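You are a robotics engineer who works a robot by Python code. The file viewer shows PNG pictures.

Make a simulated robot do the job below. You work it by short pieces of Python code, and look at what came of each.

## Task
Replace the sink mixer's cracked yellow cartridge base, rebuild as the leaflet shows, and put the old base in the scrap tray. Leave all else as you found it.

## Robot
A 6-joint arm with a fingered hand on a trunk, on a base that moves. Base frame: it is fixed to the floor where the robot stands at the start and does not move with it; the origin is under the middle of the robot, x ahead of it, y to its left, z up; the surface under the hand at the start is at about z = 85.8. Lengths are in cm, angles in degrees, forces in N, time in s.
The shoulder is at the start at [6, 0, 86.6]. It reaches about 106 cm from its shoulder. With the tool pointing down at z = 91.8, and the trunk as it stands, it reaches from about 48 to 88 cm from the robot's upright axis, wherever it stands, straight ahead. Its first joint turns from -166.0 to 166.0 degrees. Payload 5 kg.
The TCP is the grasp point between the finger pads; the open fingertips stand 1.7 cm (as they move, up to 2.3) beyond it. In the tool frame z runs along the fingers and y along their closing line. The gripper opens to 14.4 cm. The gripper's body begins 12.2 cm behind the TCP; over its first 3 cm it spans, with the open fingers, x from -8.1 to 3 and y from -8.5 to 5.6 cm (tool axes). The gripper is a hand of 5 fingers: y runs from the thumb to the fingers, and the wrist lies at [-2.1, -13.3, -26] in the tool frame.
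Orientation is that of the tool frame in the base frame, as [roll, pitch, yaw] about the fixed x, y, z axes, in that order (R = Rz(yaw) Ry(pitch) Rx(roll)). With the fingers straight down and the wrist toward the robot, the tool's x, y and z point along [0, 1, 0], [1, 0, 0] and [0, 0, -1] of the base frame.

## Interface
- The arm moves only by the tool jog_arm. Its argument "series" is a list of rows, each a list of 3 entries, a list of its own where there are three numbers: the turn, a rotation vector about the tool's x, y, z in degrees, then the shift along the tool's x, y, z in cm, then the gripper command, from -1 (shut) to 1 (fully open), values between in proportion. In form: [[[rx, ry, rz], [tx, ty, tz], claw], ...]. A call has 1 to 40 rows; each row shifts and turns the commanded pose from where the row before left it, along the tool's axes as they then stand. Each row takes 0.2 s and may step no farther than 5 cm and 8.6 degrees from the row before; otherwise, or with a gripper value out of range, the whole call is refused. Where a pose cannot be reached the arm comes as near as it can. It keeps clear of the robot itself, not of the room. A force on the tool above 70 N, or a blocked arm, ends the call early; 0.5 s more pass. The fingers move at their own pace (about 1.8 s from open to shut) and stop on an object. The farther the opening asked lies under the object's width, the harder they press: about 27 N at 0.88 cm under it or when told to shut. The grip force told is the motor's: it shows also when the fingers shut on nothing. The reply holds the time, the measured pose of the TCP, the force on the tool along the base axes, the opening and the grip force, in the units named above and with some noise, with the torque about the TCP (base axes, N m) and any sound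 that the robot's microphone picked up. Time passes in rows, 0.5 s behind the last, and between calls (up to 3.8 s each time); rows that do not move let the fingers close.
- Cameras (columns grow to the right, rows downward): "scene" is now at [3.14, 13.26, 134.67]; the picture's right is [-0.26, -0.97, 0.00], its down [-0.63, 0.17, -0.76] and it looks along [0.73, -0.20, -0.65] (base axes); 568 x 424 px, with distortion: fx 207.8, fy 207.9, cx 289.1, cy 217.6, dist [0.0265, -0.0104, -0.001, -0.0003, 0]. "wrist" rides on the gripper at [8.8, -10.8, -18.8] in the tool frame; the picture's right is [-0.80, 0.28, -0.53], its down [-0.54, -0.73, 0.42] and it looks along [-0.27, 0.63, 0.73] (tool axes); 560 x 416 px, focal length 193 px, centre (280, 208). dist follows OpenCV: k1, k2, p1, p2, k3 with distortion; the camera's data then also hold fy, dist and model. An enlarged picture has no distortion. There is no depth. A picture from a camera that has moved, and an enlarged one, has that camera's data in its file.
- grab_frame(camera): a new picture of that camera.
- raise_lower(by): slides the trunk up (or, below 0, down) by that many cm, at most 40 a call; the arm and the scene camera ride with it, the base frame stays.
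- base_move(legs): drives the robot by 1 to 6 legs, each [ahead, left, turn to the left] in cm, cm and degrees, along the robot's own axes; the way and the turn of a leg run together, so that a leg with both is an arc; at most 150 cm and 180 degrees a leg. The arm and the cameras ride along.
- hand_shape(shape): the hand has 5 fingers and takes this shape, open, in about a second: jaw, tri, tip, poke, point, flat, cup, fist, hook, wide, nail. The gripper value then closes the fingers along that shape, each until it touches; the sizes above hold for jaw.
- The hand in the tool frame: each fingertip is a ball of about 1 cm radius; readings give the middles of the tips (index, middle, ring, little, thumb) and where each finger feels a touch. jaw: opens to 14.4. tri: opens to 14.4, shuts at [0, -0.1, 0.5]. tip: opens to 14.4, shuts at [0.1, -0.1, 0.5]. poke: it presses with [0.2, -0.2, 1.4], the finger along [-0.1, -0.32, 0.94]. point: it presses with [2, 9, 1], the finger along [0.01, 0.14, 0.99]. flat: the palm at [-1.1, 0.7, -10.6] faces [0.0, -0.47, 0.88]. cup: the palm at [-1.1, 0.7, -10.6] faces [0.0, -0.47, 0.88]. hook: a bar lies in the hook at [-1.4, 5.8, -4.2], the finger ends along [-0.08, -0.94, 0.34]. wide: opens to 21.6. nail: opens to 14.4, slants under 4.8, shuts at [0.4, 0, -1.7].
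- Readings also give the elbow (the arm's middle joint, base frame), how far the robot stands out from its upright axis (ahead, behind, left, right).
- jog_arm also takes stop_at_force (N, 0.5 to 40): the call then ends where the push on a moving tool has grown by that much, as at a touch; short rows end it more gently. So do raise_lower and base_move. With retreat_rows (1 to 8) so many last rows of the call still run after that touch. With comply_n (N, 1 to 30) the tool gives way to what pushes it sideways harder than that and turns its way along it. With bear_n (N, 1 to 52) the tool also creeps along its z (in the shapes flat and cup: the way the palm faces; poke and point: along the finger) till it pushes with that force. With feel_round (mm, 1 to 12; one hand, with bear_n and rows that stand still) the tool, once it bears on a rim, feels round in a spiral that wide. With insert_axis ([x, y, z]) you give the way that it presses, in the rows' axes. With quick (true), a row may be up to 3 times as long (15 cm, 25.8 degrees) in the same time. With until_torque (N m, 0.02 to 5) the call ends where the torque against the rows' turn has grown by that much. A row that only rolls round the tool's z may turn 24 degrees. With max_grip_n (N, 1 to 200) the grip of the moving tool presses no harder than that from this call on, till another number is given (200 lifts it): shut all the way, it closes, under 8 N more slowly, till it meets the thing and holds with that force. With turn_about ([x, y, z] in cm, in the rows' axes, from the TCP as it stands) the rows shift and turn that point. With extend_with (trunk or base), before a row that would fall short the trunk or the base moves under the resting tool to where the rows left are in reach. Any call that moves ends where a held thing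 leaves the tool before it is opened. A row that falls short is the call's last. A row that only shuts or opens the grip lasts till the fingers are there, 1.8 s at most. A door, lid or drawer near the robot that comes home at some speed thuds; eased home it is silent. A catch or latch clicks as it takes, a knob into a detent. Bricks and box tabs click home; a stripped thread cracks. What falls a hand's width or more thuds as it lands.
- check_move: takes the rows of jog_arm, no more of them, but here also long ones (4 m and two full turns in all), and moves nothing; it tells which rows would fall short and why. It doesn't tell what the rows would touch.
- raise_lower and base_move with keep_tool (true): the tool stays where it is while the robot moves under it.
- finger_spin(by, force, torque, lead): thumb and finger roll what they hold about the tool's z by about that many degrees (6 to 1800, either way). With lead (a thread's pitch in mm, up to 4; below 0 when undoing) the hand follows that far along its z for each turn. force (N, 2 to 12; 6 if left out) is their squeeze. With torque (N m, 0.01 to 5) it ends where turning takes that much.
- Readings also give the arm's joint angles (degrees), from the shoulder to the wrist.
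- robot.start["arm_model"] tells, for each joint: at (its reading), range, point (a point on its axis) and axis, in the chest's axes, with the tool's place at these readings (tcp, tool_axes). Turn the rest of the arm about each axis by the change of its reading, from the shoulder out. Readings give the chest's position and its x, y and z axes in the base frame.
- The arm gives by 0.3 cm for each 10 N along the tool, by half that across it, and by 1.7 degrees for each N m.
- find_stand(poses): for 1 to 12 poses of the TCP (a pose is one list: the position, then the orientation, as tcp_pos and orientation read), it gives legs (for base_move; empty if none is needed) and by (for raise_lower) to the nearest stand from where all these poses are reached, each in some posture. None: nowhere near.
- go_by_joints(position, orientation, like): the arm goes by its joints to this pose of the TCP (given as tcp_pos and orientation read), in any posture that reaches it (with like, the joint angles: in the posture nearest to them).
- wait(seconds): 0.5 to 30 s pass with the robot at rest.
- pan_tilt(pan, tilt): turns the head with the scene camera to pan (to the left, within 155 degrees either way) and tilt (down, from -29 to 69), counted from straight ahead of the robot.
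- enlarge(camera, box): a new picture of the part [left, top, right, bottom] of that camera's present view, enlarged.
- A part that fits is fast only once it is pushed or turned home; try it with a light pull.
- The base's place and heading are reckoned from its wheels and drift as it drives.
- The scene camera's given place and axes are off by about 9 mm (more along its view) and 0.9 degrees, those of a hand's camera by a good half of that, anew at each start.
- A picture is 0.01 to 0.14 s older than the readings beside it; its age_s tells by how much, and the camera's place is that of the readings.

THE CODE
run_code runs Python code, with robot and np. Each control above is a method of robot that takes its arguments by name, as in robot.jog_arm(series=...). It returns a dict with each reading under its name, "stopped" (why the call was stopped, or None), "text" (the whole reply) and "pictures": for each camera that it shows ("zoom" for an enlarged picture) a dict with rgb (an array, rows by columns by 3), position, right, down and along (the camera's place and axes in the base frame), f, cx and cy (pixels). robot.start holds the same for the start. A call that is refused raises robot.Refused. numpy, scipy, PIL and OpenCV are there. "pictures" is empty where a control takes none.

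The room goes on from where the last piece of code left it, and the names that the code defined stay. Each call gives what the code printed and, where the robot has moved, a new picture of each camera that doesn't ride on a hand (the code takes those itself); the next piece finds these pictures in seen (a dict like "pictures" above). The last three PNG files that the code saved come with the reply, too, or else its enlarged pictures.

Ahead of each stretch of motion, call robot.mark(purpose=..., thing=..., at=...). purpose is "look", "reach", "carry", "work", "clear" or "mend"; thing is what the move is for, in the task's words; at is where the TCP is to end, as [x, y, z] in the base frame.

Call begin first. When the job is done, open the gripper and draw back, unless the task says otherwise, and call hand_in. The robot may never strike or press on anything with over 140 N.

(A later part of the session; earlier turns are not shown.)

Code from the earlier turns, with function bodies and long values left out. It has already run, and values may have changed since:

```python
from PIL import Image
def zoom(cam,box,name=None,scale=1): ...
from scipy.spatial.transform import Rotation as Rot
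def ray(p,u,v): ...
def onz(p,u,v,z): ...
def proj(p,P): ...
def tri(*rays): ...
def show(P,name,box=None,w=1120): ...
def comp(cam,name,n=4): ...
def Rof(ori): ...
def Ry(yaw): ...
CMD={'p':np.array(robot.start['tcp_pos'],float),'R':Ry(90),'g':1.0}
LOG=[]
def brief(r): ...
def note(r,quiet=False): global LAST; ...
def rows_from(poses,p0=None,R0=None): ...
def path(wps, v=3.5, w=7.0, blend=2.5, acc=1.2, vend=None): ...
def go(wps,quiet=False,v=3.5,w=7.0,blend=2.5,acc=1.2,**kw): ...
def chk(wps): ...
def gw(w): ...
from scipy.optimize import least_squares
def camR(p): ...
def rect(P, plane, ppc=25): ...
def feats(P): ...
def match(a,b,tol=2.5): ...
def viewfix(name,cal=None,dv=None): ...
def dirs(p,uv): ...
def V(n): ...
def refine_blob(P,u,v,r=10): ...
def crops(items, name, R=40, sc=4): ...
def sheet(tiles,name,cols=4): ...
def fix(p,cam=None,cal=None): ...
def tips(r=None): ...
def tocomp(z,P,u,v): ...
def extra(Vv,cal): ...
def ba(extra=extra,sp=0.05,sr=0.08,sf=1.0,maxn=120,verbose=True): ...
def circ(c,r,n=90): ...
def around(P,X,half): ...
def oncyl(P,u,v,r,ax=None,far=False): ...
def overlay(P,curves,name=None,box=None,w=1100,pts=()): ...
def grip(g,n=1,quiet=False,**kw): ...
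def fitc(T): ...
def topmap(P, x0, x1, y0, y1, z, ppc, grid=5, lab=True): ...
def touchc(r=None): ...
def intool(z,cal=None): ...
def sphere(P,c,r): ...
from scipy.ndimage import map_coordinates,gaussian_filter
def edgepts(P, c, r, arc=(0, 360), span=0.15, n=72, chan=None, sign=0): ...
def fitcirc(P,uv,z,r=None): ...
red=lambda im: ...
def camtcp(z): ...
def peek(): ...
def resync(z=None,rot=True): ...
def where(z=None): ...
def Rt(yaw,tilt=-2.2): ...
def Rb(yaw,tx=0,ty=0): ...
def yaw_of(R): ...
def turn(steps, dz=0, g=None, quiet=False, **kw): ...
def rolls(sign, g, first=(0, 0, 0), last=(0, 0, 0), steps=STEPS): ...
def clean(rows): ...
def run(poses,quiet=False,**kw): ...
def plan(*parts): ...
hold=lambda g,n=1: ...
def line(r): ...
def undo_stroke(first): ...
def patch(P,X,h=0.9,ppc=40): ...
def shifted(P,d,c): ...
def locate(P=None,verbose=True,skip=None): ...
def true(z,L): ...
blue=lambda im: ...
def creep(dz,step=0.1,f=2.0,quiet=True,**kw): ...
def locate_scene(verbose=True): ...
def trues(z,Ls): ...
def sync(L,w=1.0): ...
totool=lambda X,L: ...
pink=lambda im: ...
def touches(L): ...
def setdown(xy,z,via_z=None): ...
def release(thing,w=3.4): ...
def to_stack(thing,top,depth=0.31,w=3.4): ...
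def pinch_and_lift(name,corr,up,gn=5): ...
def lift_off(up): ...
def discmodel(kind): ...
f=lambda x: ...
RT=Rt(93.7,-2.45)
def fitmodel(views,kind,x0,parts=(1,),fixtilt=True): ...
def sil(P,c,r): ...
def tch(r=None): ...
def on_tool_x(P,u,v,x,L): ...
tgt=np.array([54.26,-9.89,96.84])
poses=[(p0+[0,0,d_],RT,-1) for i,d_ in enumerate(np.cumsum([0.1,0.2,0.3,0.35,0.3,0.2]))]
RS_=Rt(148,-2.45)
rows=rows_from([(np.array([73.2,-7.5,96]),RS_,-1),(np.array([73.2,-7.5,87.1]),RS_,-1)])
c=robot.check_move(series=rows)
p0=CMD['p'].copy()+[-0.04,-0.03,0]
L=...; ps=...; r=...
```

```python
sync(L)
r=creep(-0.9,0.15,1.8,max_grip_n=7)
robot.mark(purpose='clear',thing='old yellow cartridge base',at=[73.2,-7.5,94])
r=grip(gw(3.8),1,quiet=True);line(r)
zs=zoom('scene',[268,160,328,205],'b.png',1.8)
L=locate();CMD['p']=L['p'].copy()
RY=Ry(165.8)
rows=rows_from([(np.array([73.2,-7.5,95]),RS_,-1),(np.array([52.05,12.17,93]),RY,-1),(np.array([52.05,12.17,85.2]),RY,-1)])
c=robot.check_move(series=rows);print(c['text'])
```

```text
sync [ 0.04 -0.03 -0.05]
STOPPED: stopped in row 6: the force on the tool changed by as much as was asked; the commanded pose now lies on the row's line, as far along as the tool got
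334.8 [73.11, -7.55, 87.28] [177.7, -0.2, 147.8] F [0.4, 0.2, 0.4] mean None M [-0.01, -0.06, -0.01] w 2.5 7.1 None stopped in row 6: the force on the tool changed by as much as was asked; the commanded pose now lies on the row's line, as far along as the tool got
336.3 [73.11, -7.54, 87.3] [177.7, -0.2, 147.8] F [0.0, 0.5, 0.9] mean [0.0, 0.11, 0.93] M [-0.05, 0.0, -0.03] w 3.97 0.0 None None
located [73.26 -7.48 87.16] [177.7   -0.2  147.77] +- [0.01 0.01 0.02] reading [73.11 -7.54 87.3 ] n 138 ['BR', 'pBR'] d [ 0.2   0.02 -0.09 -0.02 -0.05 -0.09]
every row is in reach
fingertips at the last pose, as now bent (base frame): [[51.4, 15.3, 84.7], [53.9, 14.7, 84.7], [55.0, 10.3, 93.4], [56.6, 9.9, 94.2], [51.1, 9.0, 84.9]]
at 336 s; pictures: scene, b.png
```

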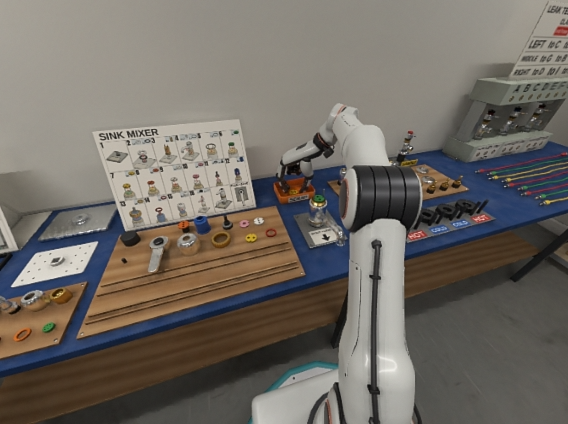

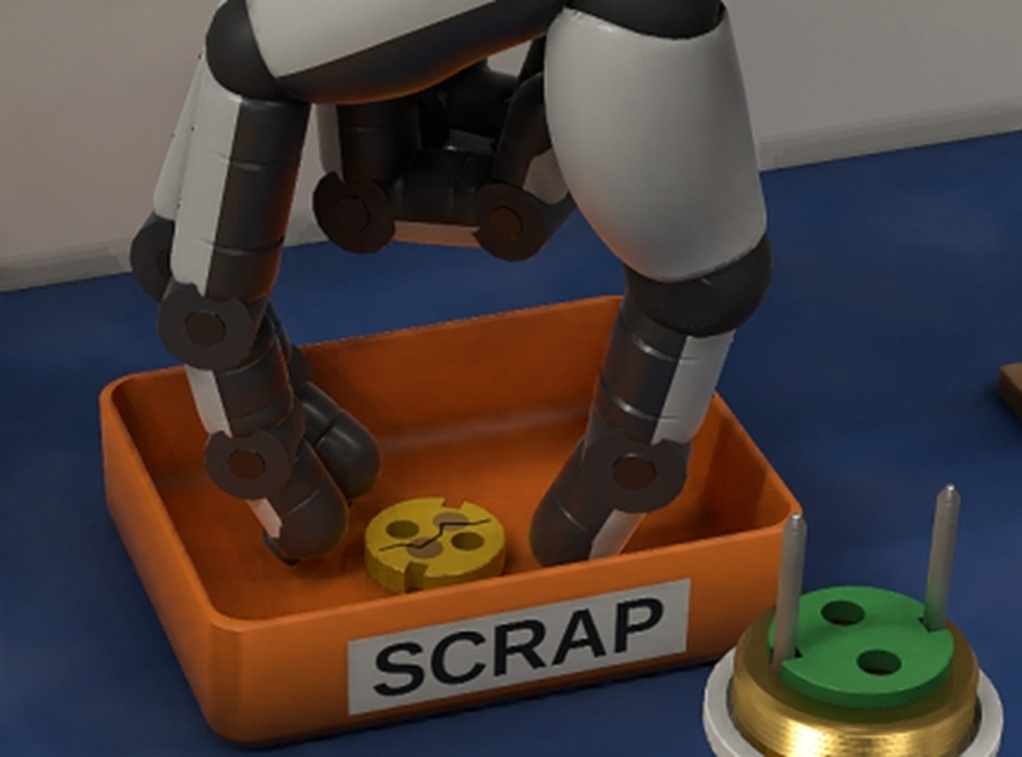

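```python
robot.mark(purpose='reach',thing='new yellow cartridge base',at=[52.05,12.17,85.3])
r=go([((73.2,-7.5,94.5),RS_,None),((62,1.5,96),Ry(160),gw(6)),((52.05,12.17,92.5),RY,gw(10))],quiet=True,v=3.2,acc=0.9,blend=3);line(r)
r=note(robot.hand_shape(shape='nail'),True);CMD['g']=1;line(r)
wv=comp('wrist','w22');L=locate(wv);Ls=locate_scene()
Pw=true(wv,L)
u=proj(Pw,[52.05,12.17,86.5])[0]/4;zy=zoom('wrist',[int(u[0]-45),int(u[1]-33),int(u[0]+45),int(u[1]+34)],'a.png',1.8)
zs=zoom('scene',[225,212,285,257],'b.png',1.8)
Image.fromarray(topmap(Pw,48,64,2,24,86.45,50,grid=2)).save('c.png')
```

```text
340.0 [51.95, 12.36, 92.59] [-179.9, 0.1, 165.5] F [-0.1, -0.8, -0.3] mean None M [0.05, 0.01, 0.03] w 10.33 0.1 None None
340.9 [51.97, 12.34, 92.55] [-179.9, 0.1, 165.5] F [-0.3, -0.5, 0.2] mean None M [-0.03, -0.01, 0.02] w 13.47 0.0 None None
located [51.95 12.24 92.49] [-179.87    0.05  165.48] +- [0.01 0.01 0.02] reading [51.97 12.34 92.55] n 81 ['BR', 'FR', 'FL'] d [ 0.02  0.06 -0.05 -0.09 -0.05  0.05]
scene located [ 0.02 -0.01  0.01 -0.03 -0.01  0.01] 1086 ['FR', 'pFL', 'rF', 'rB', 'FL']
at 362 s; pictures: scene, a.png, b.png, c.png
```

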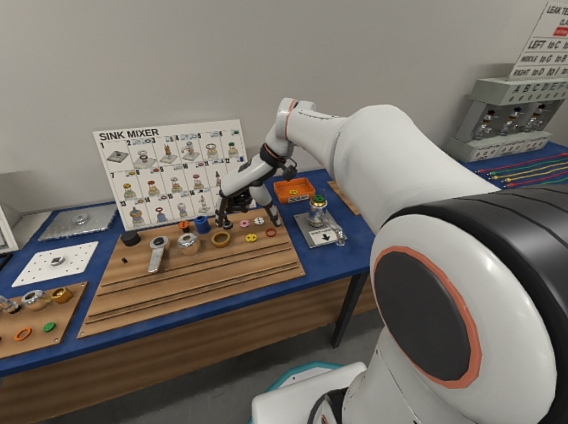

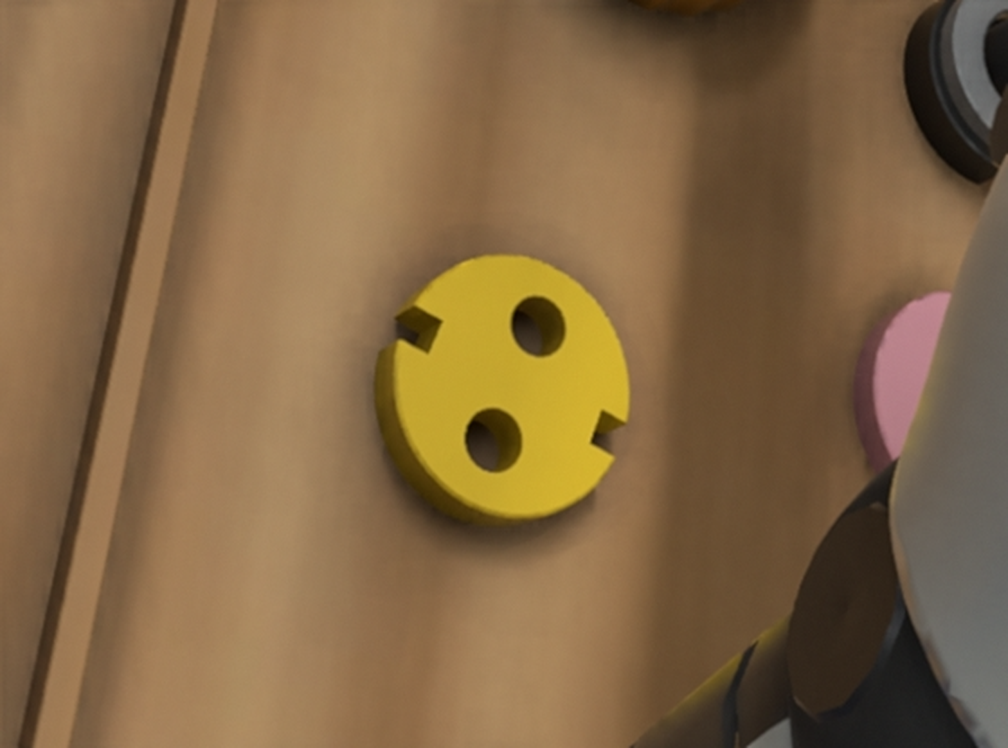

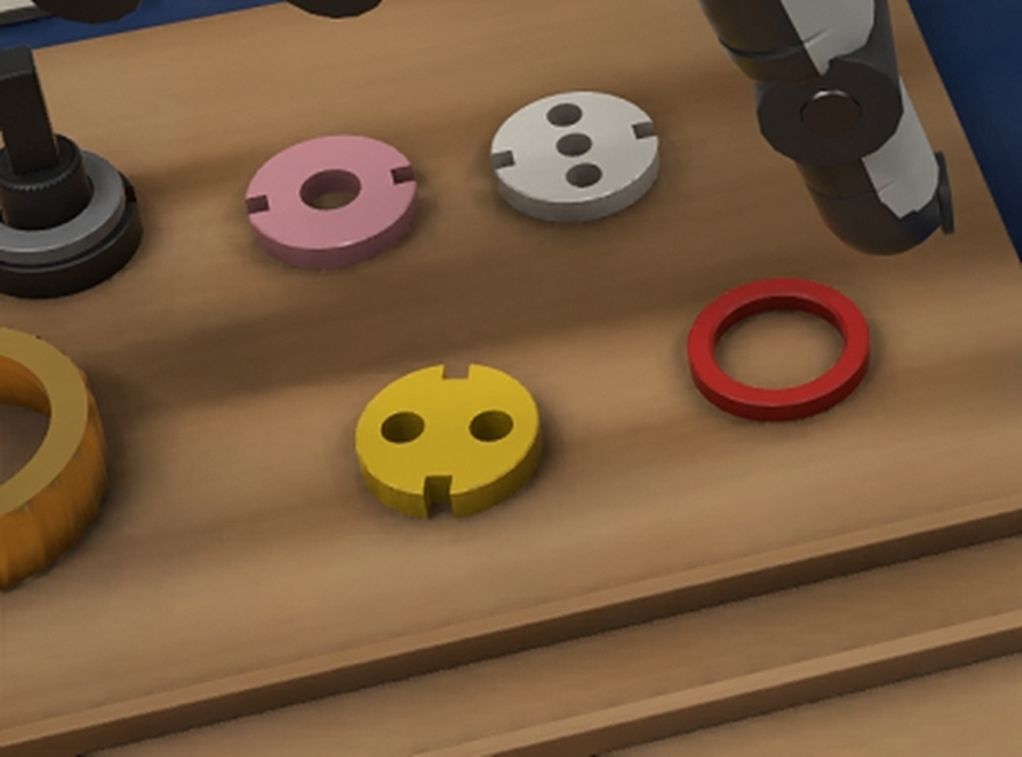

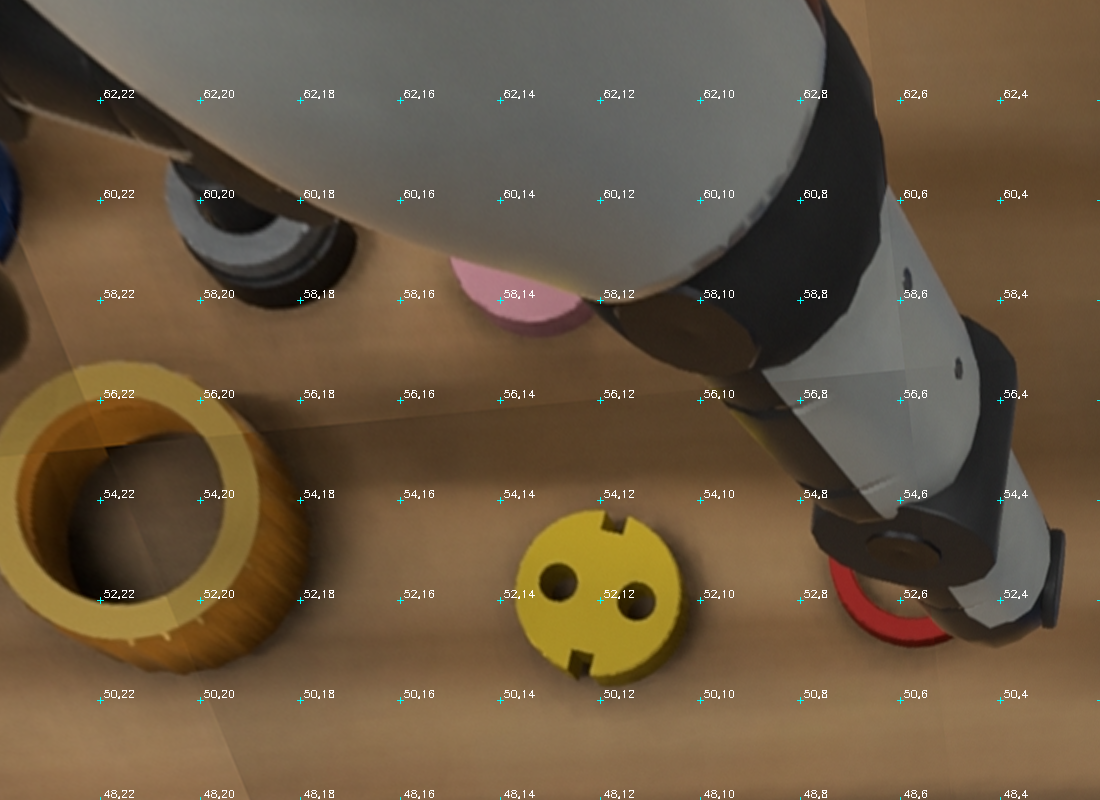

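```python
HOLES={'white':[(-0.95,0.34),(0,0.34),(0.95,0.34)],'orange':[(-0.95,0.34),(0,0.34),(0.95,0.34)],'yellow':[(-0.81,0.375),(0.81,0.375)],'pink':[(0,0.59)]}
THK={'yellow':0.72,'orange':0.37,'white':0.6,'pink':0.6}
def dmodel(kind):
    P=[];N=[];W=[]
    for a in np.linspace(0,2*np.pi,72,endpoint=False):
        if abs(np.cos(a))>0.2: P.append((1.66*np.cos(a),1.66*np.sin(a),-0.015));N.append((np.cos(a),np.sin(a),0));W.append(0.7)
    for x,r_ in HOLES[kind]:
        for a in np.linspace(0,2*np.pi,20 if r_<0.5 else 32,endpoint=False): P.append((x+r_*np.cos(a),r_*np.sin(a),0));N.append((-np.cos(a),-np.sin(a),0));W.append(1)
    for sg in(1,-1):
        for y in np.linspace(1.3,1.56,5):
            for s in(1,-1): P.append((0.235*s,y*sg,0));N.append((-s,0,0));W.append(1.3)
        for x in np.linspace(-.15,.15,5): P.append((x,1.22*sg,0));N.append((0,sg,0));W.append(1.3)
    return np.array(P),np.array(N,float),np.array(W)
def dpose(x): return np.array(x[:3]),Rot.from_euler('zxy',[x[3],x[4],x[5]],degrees=True)   # centre of top face; hole line; tilts about base x, y
def fitdisc(views,kind,x0,sig=(9,9,9,99,99,99),spans=(0.25,0.15,0.1,0.06,0.06),name=None,model=None,tol=0.22,verbose=True):
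    MP_,MN,MW=model or dmodel(kind);x=np.array(x0,float);x0=x.copy();ims=[gaussian_filter(P['rgb'].astype(float),(0.7,0.7,0)) for P in views]
    samp=lambda im,uv:np.stack([map_coordinates(im[...,k_],[uv[...,1]-.5,uv[...,0]-.5],order=1,mode='nearest') for k_ in range(3)],-1)
    for sp in spans:
        c,R=dpose(x);X=c+R.apply(MP_);Nn=R.apply(MN);s=np.linspace(-sp-0.05,sp+0.05,41);obs=[]
        for P,im in zip(views,ims):
            uv=proj(P,(X[:,None]+s[None,:,None]*Nn[:,None]).reshape(-1,3)).reshape(len(X),41,2)
            pr=samp(im,uv);inn=samp(im,proj(P,X-0.15*Nn))
            good={'yellow':(inn[:,0]>1.8*inn[:,2])&(inn[:,1]>0.72*inn[:,0])&(inn[:,0]>70),'orange':(inn[:,0]>1.9*inn[:,1])&(inn[:,0]>80),'white':(inn.min(1)>100)&(inn[:,2]>0.75*inn[:,0]),'pink':(inn[:,0]>100)&(inn[:,0]>1.2*inn[:,1])&(inn[:,2]>inn[:,1])}.get(kind,np.ones(len(inn),bool))
            if good.sum()<5: continue
            col=np.median(inn[good],0);D=np.linalg.norm(pr-col,axis=2)/np.linalg.norm(col)
            g=np.maximum(np.gradient(np.minimum(D,0.9),axis=1),0);k=max(2,int(round(0.06/(s[1]-s[0]))))
            g2=g*(np.roll(D,k,1)<tol);g2[:,:k]=0;g2[:,-2:]=0
            idx=[];U=[];n2=[];w=[]
            for i in range(len(X)):
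                j=g2[i].argmax()
                if g2[i,j]/(s[1]-s[0])<0.8: continue
                ww=np.maximum(g[i]-0.5*g[i,j],0)*(abs(np.arange(41)-j)<=k)
                q=(uv[i]*ww[:,None]).sum(0)/ww.sum();tg=np.cross(R.apply([0,0,1]),Nn[i]);t2=np.diff(proj(P,[X[i],X[i]+0.05*tg]),axis=0)[0];t2/=np.linalg.norm(t2)
                idx.append(i);U.append(q);n2.append([t2[1],-t2[0]])
            if idx: obs.append((P,np.array(idx),np.array(U),np.array(n2),P['f']/((c-P['position'])@P['along'])))
        def f(x):
            c,R=dpose(x);out=[]
            for P,idx,U,n2,sc in obs:
                e=((proj(P,c+R.apply(MP_[idx]))-U)*n2).sum(1)/sc/max(0.012,sp/8)
                out.append(np.sign(e)*np.sqrt(np.log1p(e**2))*MW[idx])
            return np.concatenate(out+[(x-x0)/np.array(sig)*3])
        S=least_squares(f,x,x_scale=[.1,.1,.1,3,3,3]);x=S.x
    sd=np.sqrt(np.diag(np.linalg.inv(S.jac.T@S.jac)))*2
    if verbose: print(kind,x,'+-',sd,'n',[len(o[1]) for o in obs])
    if name:
        c,R=dpose(x);o=[]
        for P in views:
            u=proj(P,c)[0];h=P['f']/((c-P['position'])@P['along'])*2.6
            o.append(overlay(P,[c+R.apply(MP_)],None,box=(u[0]-h,u[1]-h,u[0]+h,u[1]+h),w=620))
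        Image.fromarray(np.hstack([t[:619] for t in o])).save(name)
    return x
Pw=true(zy,L);Ps=trues(zs,Ls)
xy_=fitdisc([Pw,Ps],'yellow',[52.05,12.1,86.52,76,0,0],name='a.png')
xw_=fitdisc([Ps],'white',[59.4,8.6,xy_[2]-0.12,0,0,0],sig=(9,9,.001,99,.01,.01),name='b.png',spans=(0.35,0.25,0.15,0.1,0.06))
xp_=fitdisc([Ps],'pink',[59.35,13.4,xy_[2]-0.12,3,0,0],sig=(9,9,.001,99,.01,.01),name='c.png',spans=(0.35,0.25,0.15,0.1,0.06))
```

```text
yellow [52.13 12.02 86.54 76.31 -0.44 -0.1 ] +- [0.01 0.   0.01 0.19 0.4  0.3 ] n [132, 132]
white [59.37  8.64 86.42  2.98  0.   -0.  ] +- [0.   0.   0.   0.24 0.01 0.01] n [152]
pink [59.31 13.45 86.42  2.62  0.    0.  ] +- [0.01 0.   0.   0.27 0.01 0.01] n [124]
at 362 s; pictures: a.png, b.png, c.png
```

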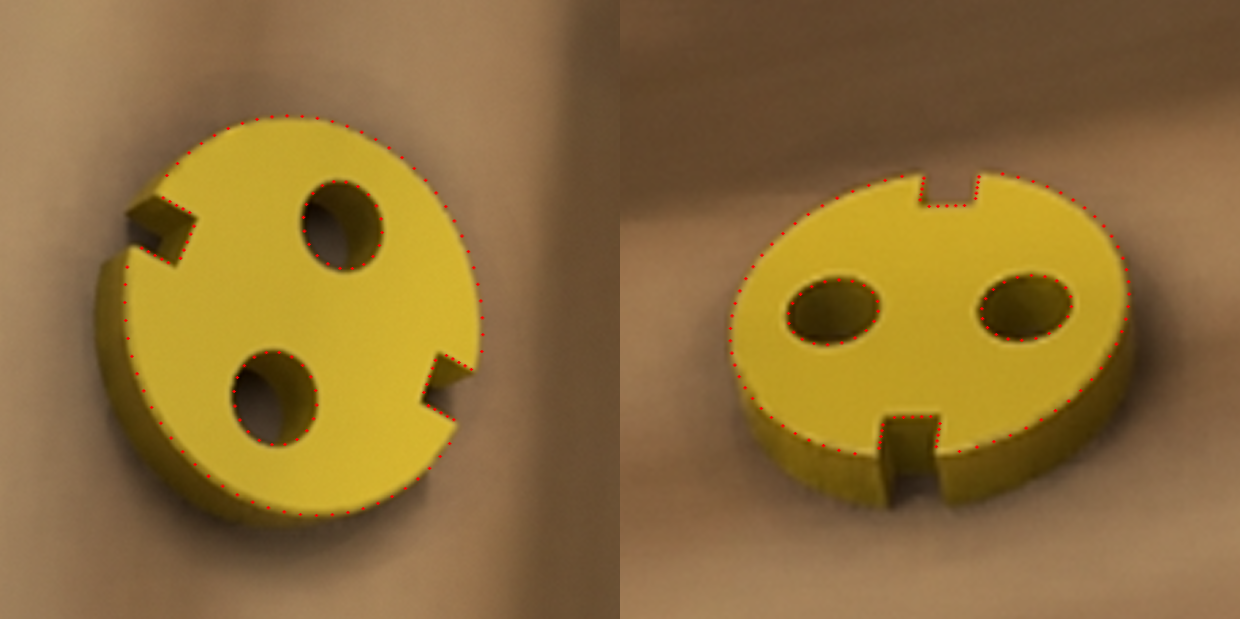

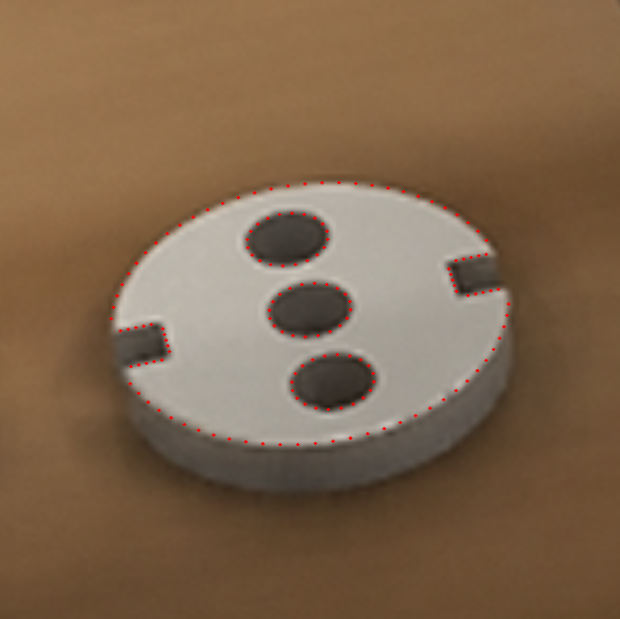

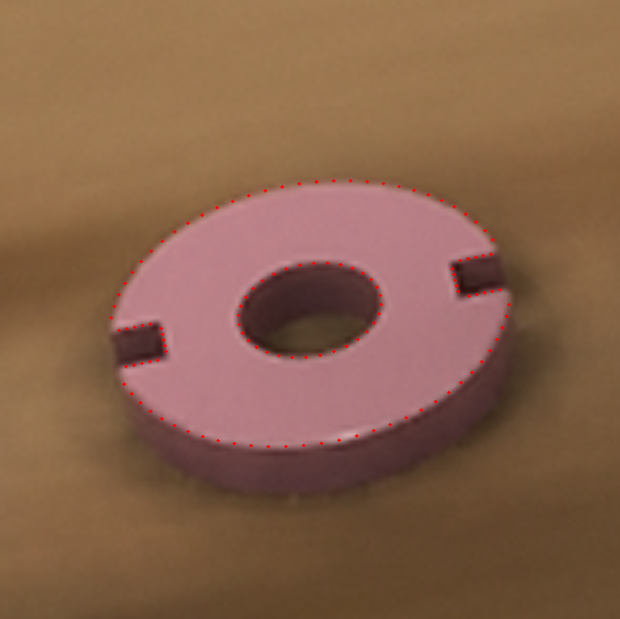

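```python
sync(L)
RY=Ry(166.5)
def tcp_for(c,R,t=(0.3,-0.1)): return np.array(c[:2])-R.apply([t[0],t[1],0])[:2]
xy=tcp_for(xy_,RY);print(xy)
ps=plan(lambda:path([((*xy,88.6),RY,gw(4.4))],v=0.7,acc=0.5),lambda:path([((*xy,85.65),RY,None)],v=0.7,acc=0.35))
ps=[(p,R,(gw(4.4) if i>=4 else g)) for i,(p,R,g) in enumerate(ps)]
r=run(ps,quiet=True,stop_at_force=4);line(r);tch()
L=locate()
zw=zoom('wrist',[225,195,315,262],'a.png',1.8)
zs=zoom('scene',[225,212,285,257],'b.png',1.8)
```

```text
sync [-0.1   0.07 -0.01]
[52.45 12.05]
368.2 [52.35, 12.05, 85.75] [-180.0, 0.0, 166.5] F [-0.6, -1.3, 0.2] mean None M [0.05, 0.01, 0.01] w 4.31 0.1 None None
['fingertips: [[0.17, 3.17, -1.62], [-1.16, -0.45, -6.74], [-3.58, -1.0, -7.91], [-5.24, -1.14, -8.82], [0.2, -3.43, -1.86]]', 'touch: [[0.45, 6.2, -1.77], -, -, -, -]']
located [52.46 12.04 85.57] [-179.86   -0.09  166.45] +- [0.03 0.01 0.02] reading [52.35 12.05 85.75] n 102 ['BR', 'FL'] d [ 0.08  0.12 -0.05 -0.12  0.02  0.05]
at 368 s; pictures: scene, a.png, b.png
```

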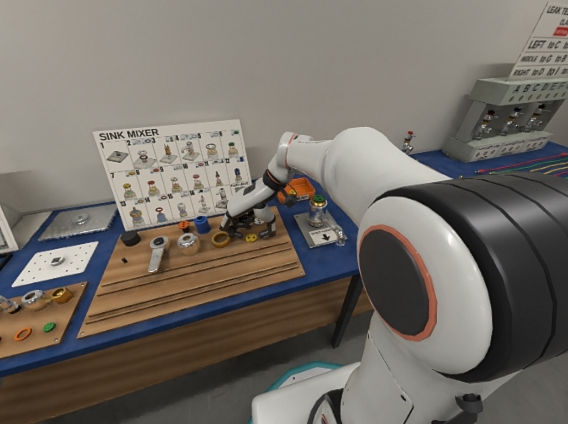

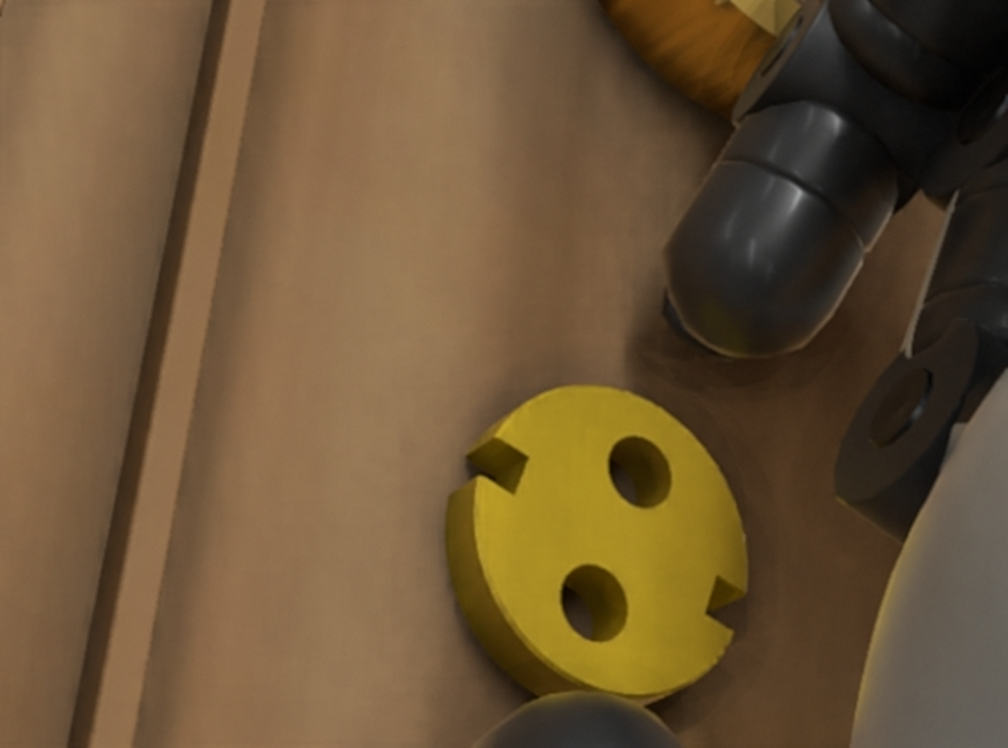

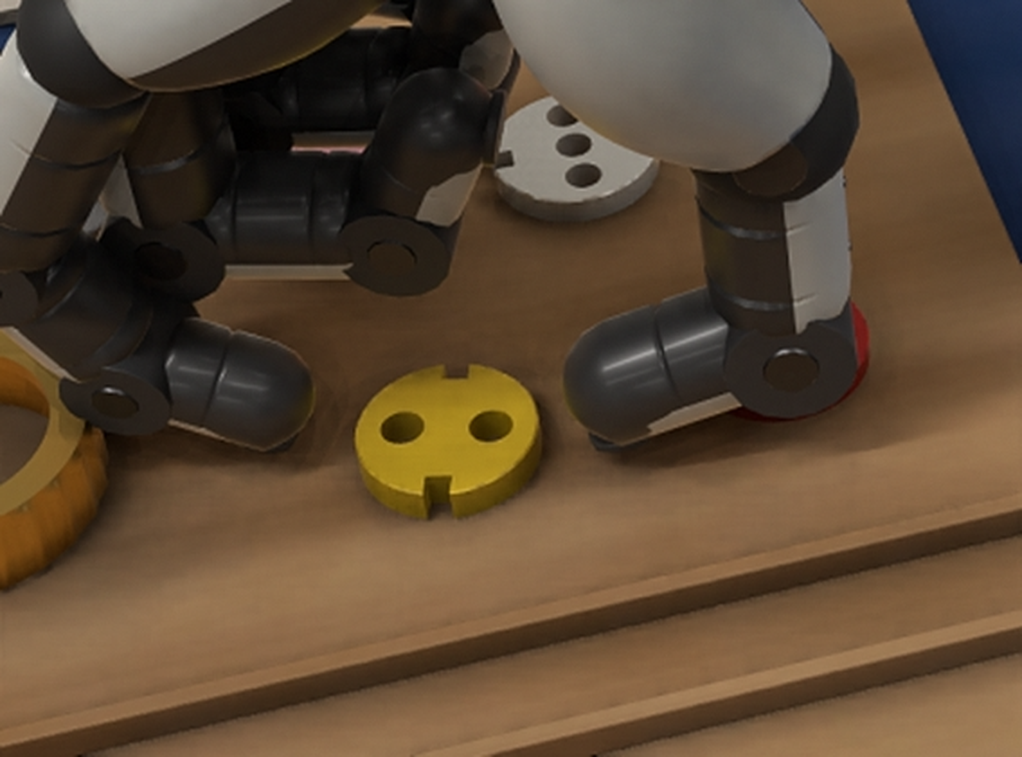

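```python
for r in LOG:
    if r.get('shape')=='nail' and r['clock']<293:
        ft_=np.array(r['fingertips'])
        print(r['clock'],r['tcp_pos'],r['orientation'],'F',r['ft_force'],'w',r['grip_width'],r['grip_force'],ft_[[0,4]].tolist(),[l[7:] for l in r['text'].split('\n') if l.startswith('touch')])
z2=zoom('scene',[238,228,268,250],'a.png',2)
```

```text
252.8 [54.03, -9.88, 104.12] [179.7, 0.0, 92.7] F [0.7, 0.6, -0.9] w 13.01 0.0 [[0.02, 8.1, 0.41], [0.0, -8.18, 0.33]] []
255.6 [54.05, -9.67, 101.34] [179.7, 0.0, 92.7] F [-0.5, 0.2, -1.1] w 4.19 0.0 [[0.25, 3.05, -1.73], [0.23, -3.33, -1.7]] []
257.5 [54.1, -10.01, 97.03] [-179.9, -0.1, 93.7] F [0.2, -0.1, 0.4] w 3.52 0.1 [[0.38, 2.77, -1.68], [0.27, -2.71, -1.83]] []
259.4 [54.13, -10.01, 97.08] [-179.9, -0.1, 93.6] F [2.2, -0.5, 1.0] w 2.44 4.8 [[0.34, 2.23, -1.57], [0.31, -2.49, -1.79]] ['[[0.31, 1.66, -0.74], -, -, -, [0.02, -1.73, -0.73]]']
261.1 [54.25, -10.2, 99.35] [-179.9, -0.1, 93.6] F [0.2, -0.8, -0.8] w 2.4 3.0 [[0.34, 2.27, -1.62], [0.31, -2.49, -1.79]] ['[[0.33, 1.47, -0.73], -, -, -, [0.22, -1.69, -0.73]]']
264.7 [59.39, 13.11, 86.18] [-179.9, -0.1, 93.6] F [0.0, 0.6, 0.4] w 2.35 2.6 [[0.34, 2.27, -1.62], [0.31, -2.49, -1.79]] ['[[0.36, 1.47, -0.53], -, -, -, [0.14, -1.7, -0.65]]']
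266.7 [59.33, 13.27, 85.61] [-179.9, -0.1, 93.6] F [-0.4, 0.5, 0.0] w 2.4 2.9 [[0.34, 2.27, -1.62], [0.31, -2.49, -1.79]] ['[[0.36, 1.47, -0.69], -, -, -, [0.13, -1.68, -0.72]]']
268.2 [59.34, 13.27, 85.63] [-179.9, -0.1, 93.6] F [0.3, 0.1, 0.5] w 3.38 0.1 [[0.29, 2.73, -1.63], [0.35, -2.83, -1.82]] []
271.9 [54.04, -10.03, 96.67] [-179.9, -0.1, 93.7] F [0.3, -0.7, -0.2] w 3.38 0.1 [[0.23, 2.77, -1.5], [0.35, -2.83, -1.82]] []
273.4 [54.27, -10.15, 96.63] [-179.9, -0.1, 93.6] F [2.3, 0.0, 1.5] w 2.39 5.5 [[0.37, 2.14, -1.64], [0.31, -2.5, -1.86]] ['[[0.25, 1.44, -0.74], -, -, -, [0.17, -1.68, -0.74]]']
275.6 [54.28, -9.97, 99.28] [-180.0, 0.0, 93.8] F [0.5, 0.9, -0.8] w 1.21 0.1 [[0.35, 1.45, -1.42], [0.27, -1.74, -1.83]] []
277.2 [54.27, -9.97, 99.27] [-179.9, -0.3, 93.6] F [0.2, -0.2, 0.0] w 4.37 0.0 [[0.16, 3.25, -1.62], [0.2, -3.53, -1.81]] []
279.3 [54.26, -10.71, 96.67] [-179.9, 11.7, 102.0] F [0.2, 0.7, 0.8] w 4.39 0.1 [[0.16, 3.25, -1.62], [0.15, -3.37, -1.8]] []
281.0 [54.26, -10.7, 96.68] [-180.0, 11.8, 102.1] F [0.2, -0.1, -0.5] w 2.79 6.3 [[0.29, 2.4, -1.57], [0.32, -2.61, -1.75]] ['[[0.34, 1.59, -1.63], -, -, -, [0.37, -1.72, -1.77]]']
282.9 [54.29, -10.86, 99.66] [-180.0, 11.8, 102.1] F [0.3, -0.2, 0.8] w 2.77 6.0 [[0.36, 2.28, -1.58], [0.32, -2.61, -1.75]] ['[[0.42, 1.62, -1.63], -, -, -, [0.4, -1.72, -1.67]]']
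286.2 [59.45, 8.31, 85.63] [-179.9, 0.2, 105.9] F [0.2, 0.1, -1.5] w 2.76 5.8 [[0.36, 2.28, -1.58], [0.32, -2.61, -1.75]] ['[[0.42, 1.63, -1.52], -, -, -, [0.46, -1.72, -1.77]]']
288.1 [59.6, 8.35, 85.38] [-179.9, 0.2, 105.9] F [-0.3, -0.5, 0.5] w 2.77 6.0 [[0.36, 2.28, -1.58], [0.32, -2.61, -1.75]] ['[[0.5, 1.64, -1.51], -, -, -, [0.38, -1.76, -1.79]]']
289.6 [59.61, 8.35, 85.4] [-179.9, 0.2, 105.9] F [-1.1, -0.3, 0.1] w 4.2 0.0 [[0.23, 3.2, -1.58], [0.32, -3.1, -1.78]] []
292.6 [54.04, -9.77, 102.1] [177.5, -0.2, 93.7] F [0.5, -0.1, 0.9] w 10.8 0.1 [[0.0, 6.38, 0.58], [-0.01, -6.56, 0.36]] []
at 368 s; pictures: a.png
```

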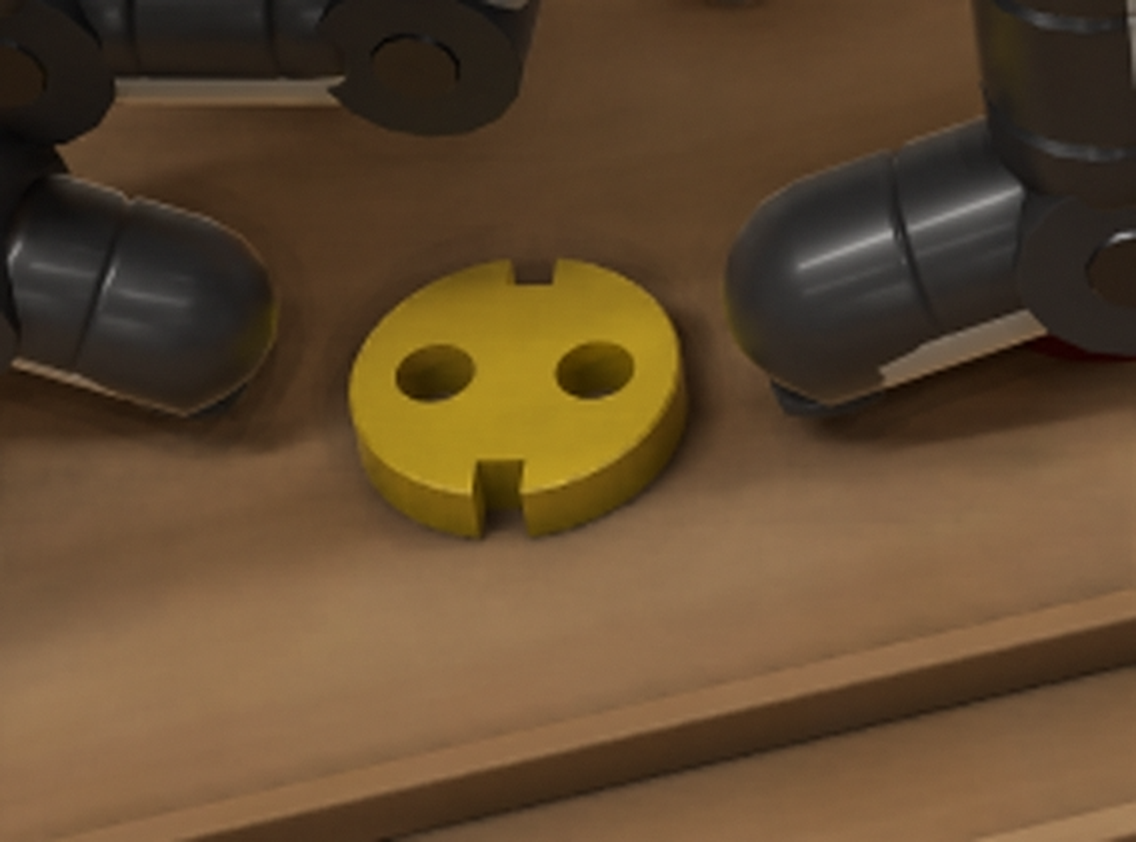

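```python
sync(L)
p0=CMD['p']+RY.apply([0,-0.15,0])
r=run([(p0,RY,gw(3.7)),(p0+[0,0,-0.15],RY,gw(3.7)),(p0+[0,0,-0.3],RY,gw(3.7))],quiet=True);line(r);tch()
r=run([(CMD['p'].copy(),RY,gw(3.7))]*5,quiet=True,bear_n=3);line(r);tch()
L=locate()
zw=zoom('wrist',[225,195,315,262],'a.png',1.8)
zs=zoom('scene',[232,222,277,256],'b.png',1.8)
```

```text
sync [ 0.01 -0.01 -0.08]
369.1 [52.39, 11.73, 85.56] [-180.0, 0.0, 166.5] F [0.0, 0.4, -0.1] mean None M [0.02, 0.01, -0.03] w 3.7 0.0 None None
['fingertips: [[0.26, 2.94, -1.53], [-1.16, -0.45, -6.74], [-3.54, -0.99, -7.78], [-5.24, -1.14, -8.82], [0.3, -3.06, -1.84]]']
370.3 [52.41, 11.88, 85.3] [179.9, 0.0, 166.5] F [0.8, 1.0, 4.4] mean [0.32, 0.37, 1.59] M [0.1, -0.02, 0.01] w 3.75 0.1 None None
['fingertips: [[0.26, 2.94, -1.53], [-1.16, -0.45, -6.74], [-3.54, -0.99, -7.78], [-5.24, -1.14, -8.82], [0.23, -2.93, -1.7]]', 'touch: [[0.79, 2.27, -0.62], -, -, -, -]']
located [52.44 11.9  85.1 ] [-180.     -0.07  166.41] +- [0.03 0.01 0.02] reading [52.41 11.88 85.3 ] n 80 ['BR', 'FL'] d [ 0.06  0.11 -0.09  0.02 -0.   -0.02]
at 370 s; pictures: scene, a.png, b.png
```

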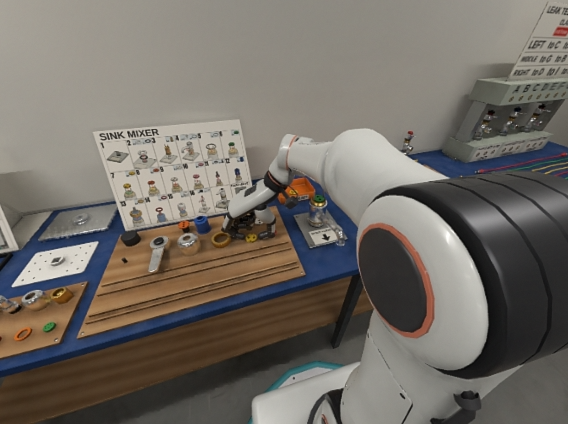

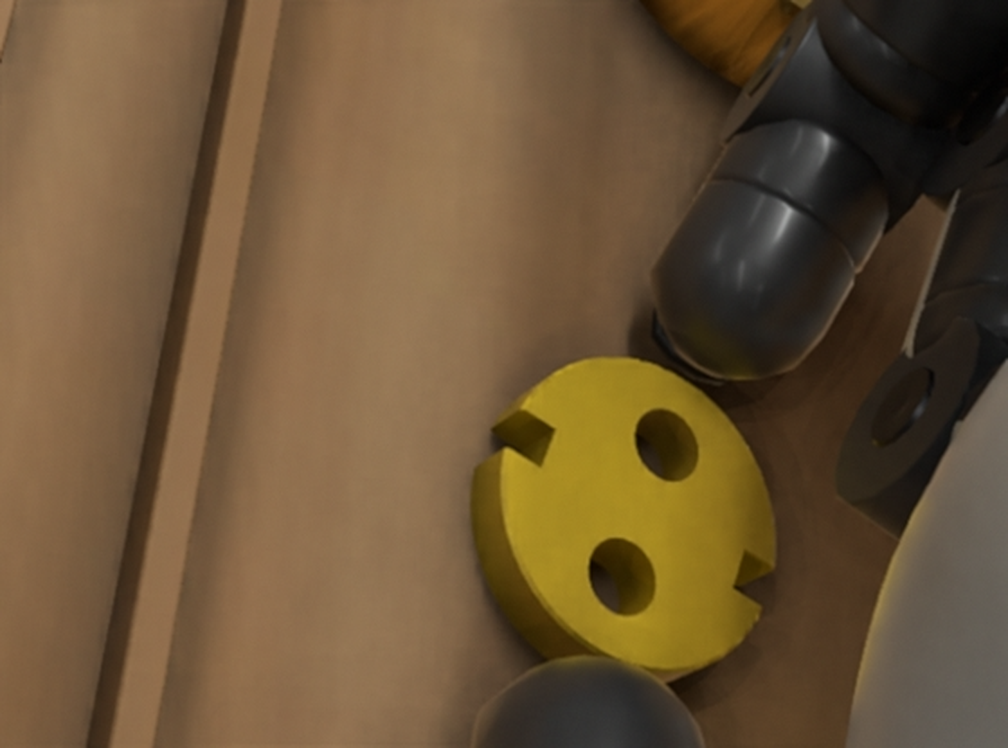

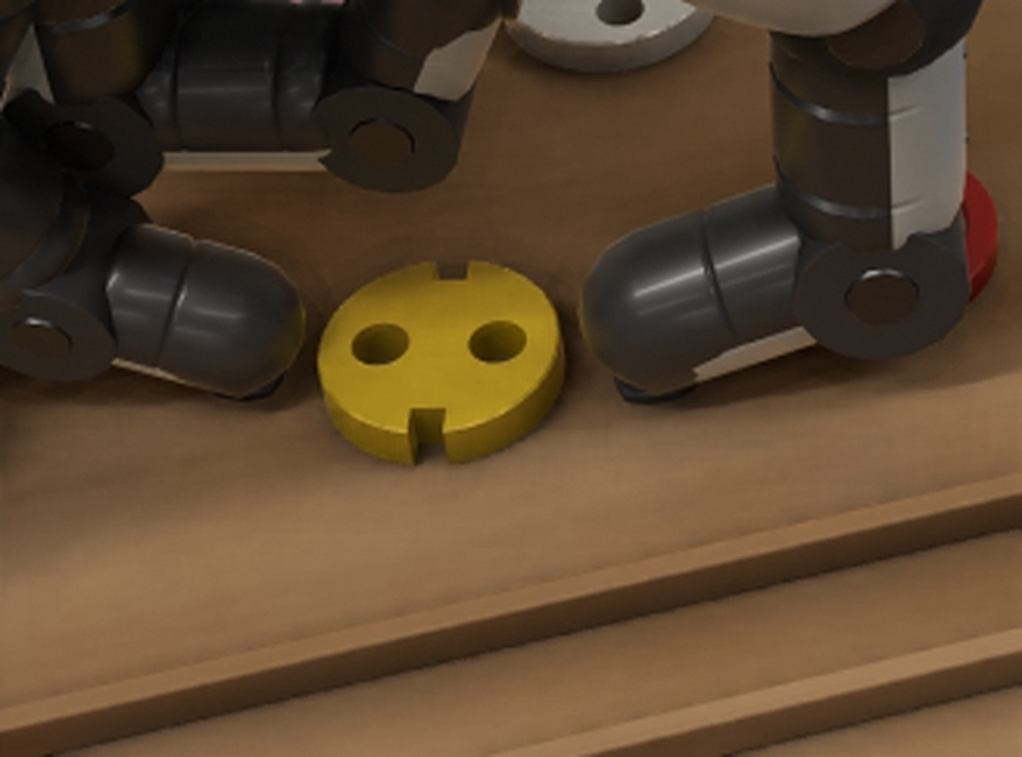

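```python
CMD['p']=L['p'].copy()
r=run([(CMD['p'].copy(),RY,-1)]*2,quiet=True,bear_n=3,max_grip_n=6);line(r);tch()
zs0_=zoom('scene',[232,222,277,256],'c.png',1.4)
robot.mark(purpose='carry',thing='new yellow cartridge base',at=[54.3,-10.1,95.4])
p0=CMD['p'].copy()
r=run([(p0+[0,0,d_],RY,-1) for d_ in np.cumsum([0.4,0.7,0.8,0.6])],quiet=True,max_grip_n=6);line(r);tch()
L=locate();Ls=locate_scene()
zw=zoom('wrist',[230,200,310,260],'a.png',1.8)
zs=zoom('scene',[232,214,277,248],'b.png',1.8)
```

```text
371.8 [52.41, 11.86, 85.28] [-179.9, 0.0, 166.5] F [-0.3, 0.6, 3.6] mean [0.03, -0.14, 1.56] M [-0.02, 0.02, 0.01] w 2.76 4.7 None None
['fingertips: [[0.27, 2.23, -1.64], [-1.16, -0.55, -7.58], [-3.52, -0.9, -8.55], [-5.25, -0.99, -9.5], [0.35, -2.58, -1.81]]', 'touch: [[0.33, 1.63, -1.33], -, -, -, [0.42, -1.77, -1.33]]']
373.0 [52.39, 11.88, 87.71] [-179.9, 0.1, 166.5] F [-0.7, 0.4, 0.1] mean None M [0.02, 0.03, 0.04] w 2.33 2.7 None None
['fingertips: [[0.3, 2.12, -1.63], [-1.24, -0.37, -7.69], [-3.53, -0.91, -8.68], [-5.25, -0.99, -9.5], [0.35, -2.57, -1.65]]', 'touch: [[0.4, 1.5, -0.6], -, -, -, [0.53, -1.72, -0.66]]']
located [52.45 11.85 87.59] [-179.83    0.03  166.44] +- [0.01 0.01 0.01] reading [52.39 11.88 87.71] n 80 ['BR', 'FR', 'FL'] d [ 0.06  0.13 -0.12  0.03 -0.03  0.04]
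scene located [ 0.02 -0.01  0.   -0.02 -0.01  0.02] 1138 ['FR', 'pFL', 'FL']
at 373 s; pictures: scene, c.png, a.png, b.png
```

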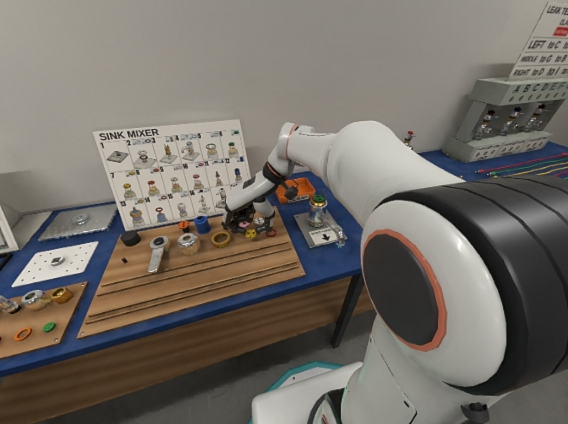

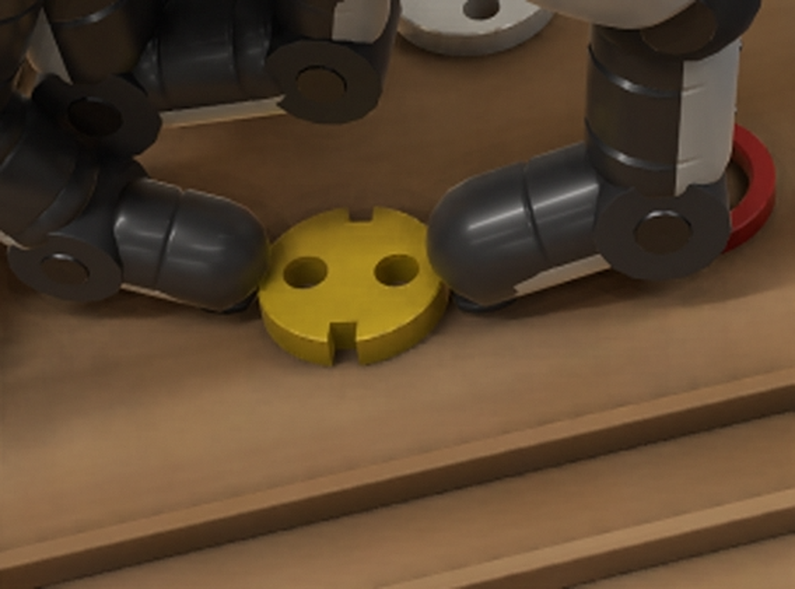

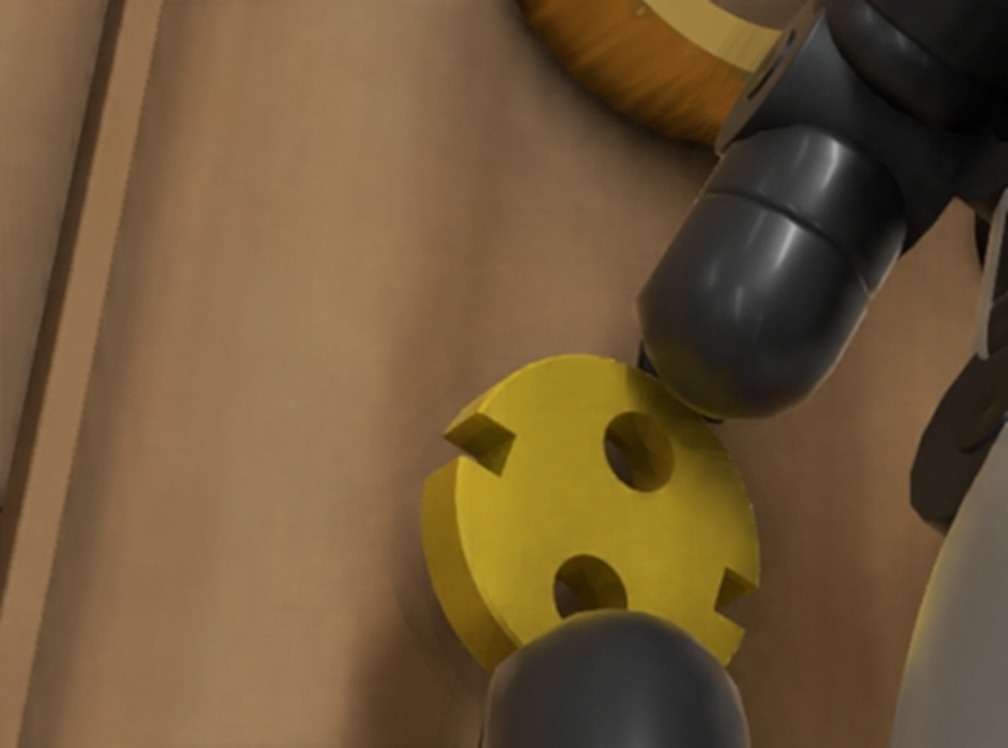

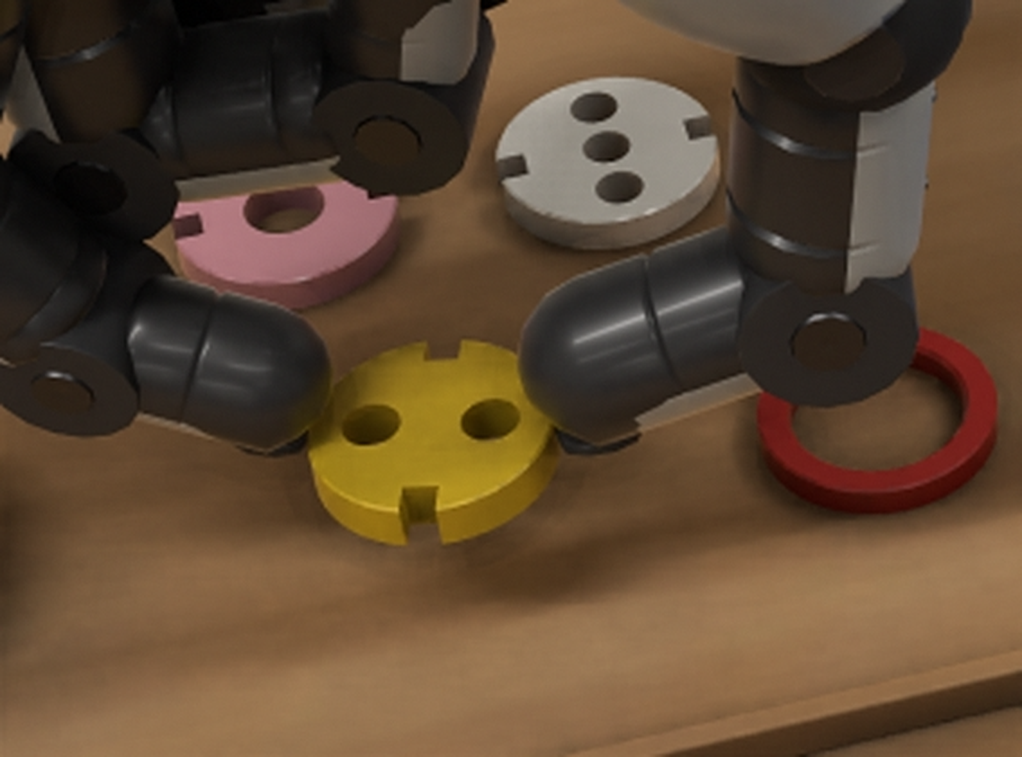

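```python
def inhand(x,L):
    c,R=dpose(x);Rt_=L['R'].inv()*R;ct=totool(c,L)
    print('in tool: top centre',ct,'normal',Rt_.apply([0,0,1]),'hole line',Rt_.apply([1,0,0]))
    return ct,Rt_
xh=fitdisc([true(zw,L),trues(zs,Ls)],'yellow',[52.1,12.0,88.7,76,0,0],name='a.png',spans=(0.35,0.25,0.15,0.1,0.06,0.06))
ct,Rh=inhand(xh,L)
r=note(robot.wait(seconds=0.5),True);line(r);tch()
```

```text
yellow [51.91 11.91 88.58 76.44 -2.68  0.18] +- [0.01 0.01 0.01 0.26 0.58 0.35] n [77, 93]
in tool: top centre [ 0.53 -0.07 -0.99] normal [ 0.01  0.04 -1.  ] hole line [-0.    1.    0.04]
373.5 [52.38, 11.89, 87.66] [-179.9, 0.0, 166.5] F [-0.1, -0.3, -0.7] mean [0.17, -0.12, -0.04] M [-0.02, 0.03, 0.0] w 2.33 3.5 None None
['fingertips: [[0.3, 2.12, -1.63], [-1.24, -0.37, -7.69], [-3.53, -0.91, -8.68], [-5.25, -0.99, -9.5], [0.35, -2.57, -1.65]]', 'touch: [[0.38, 1.48, -0.68], -, -, -, [0.43, -1.73, -0.75]]']
at 374 s; pictures: scene, a.png
```

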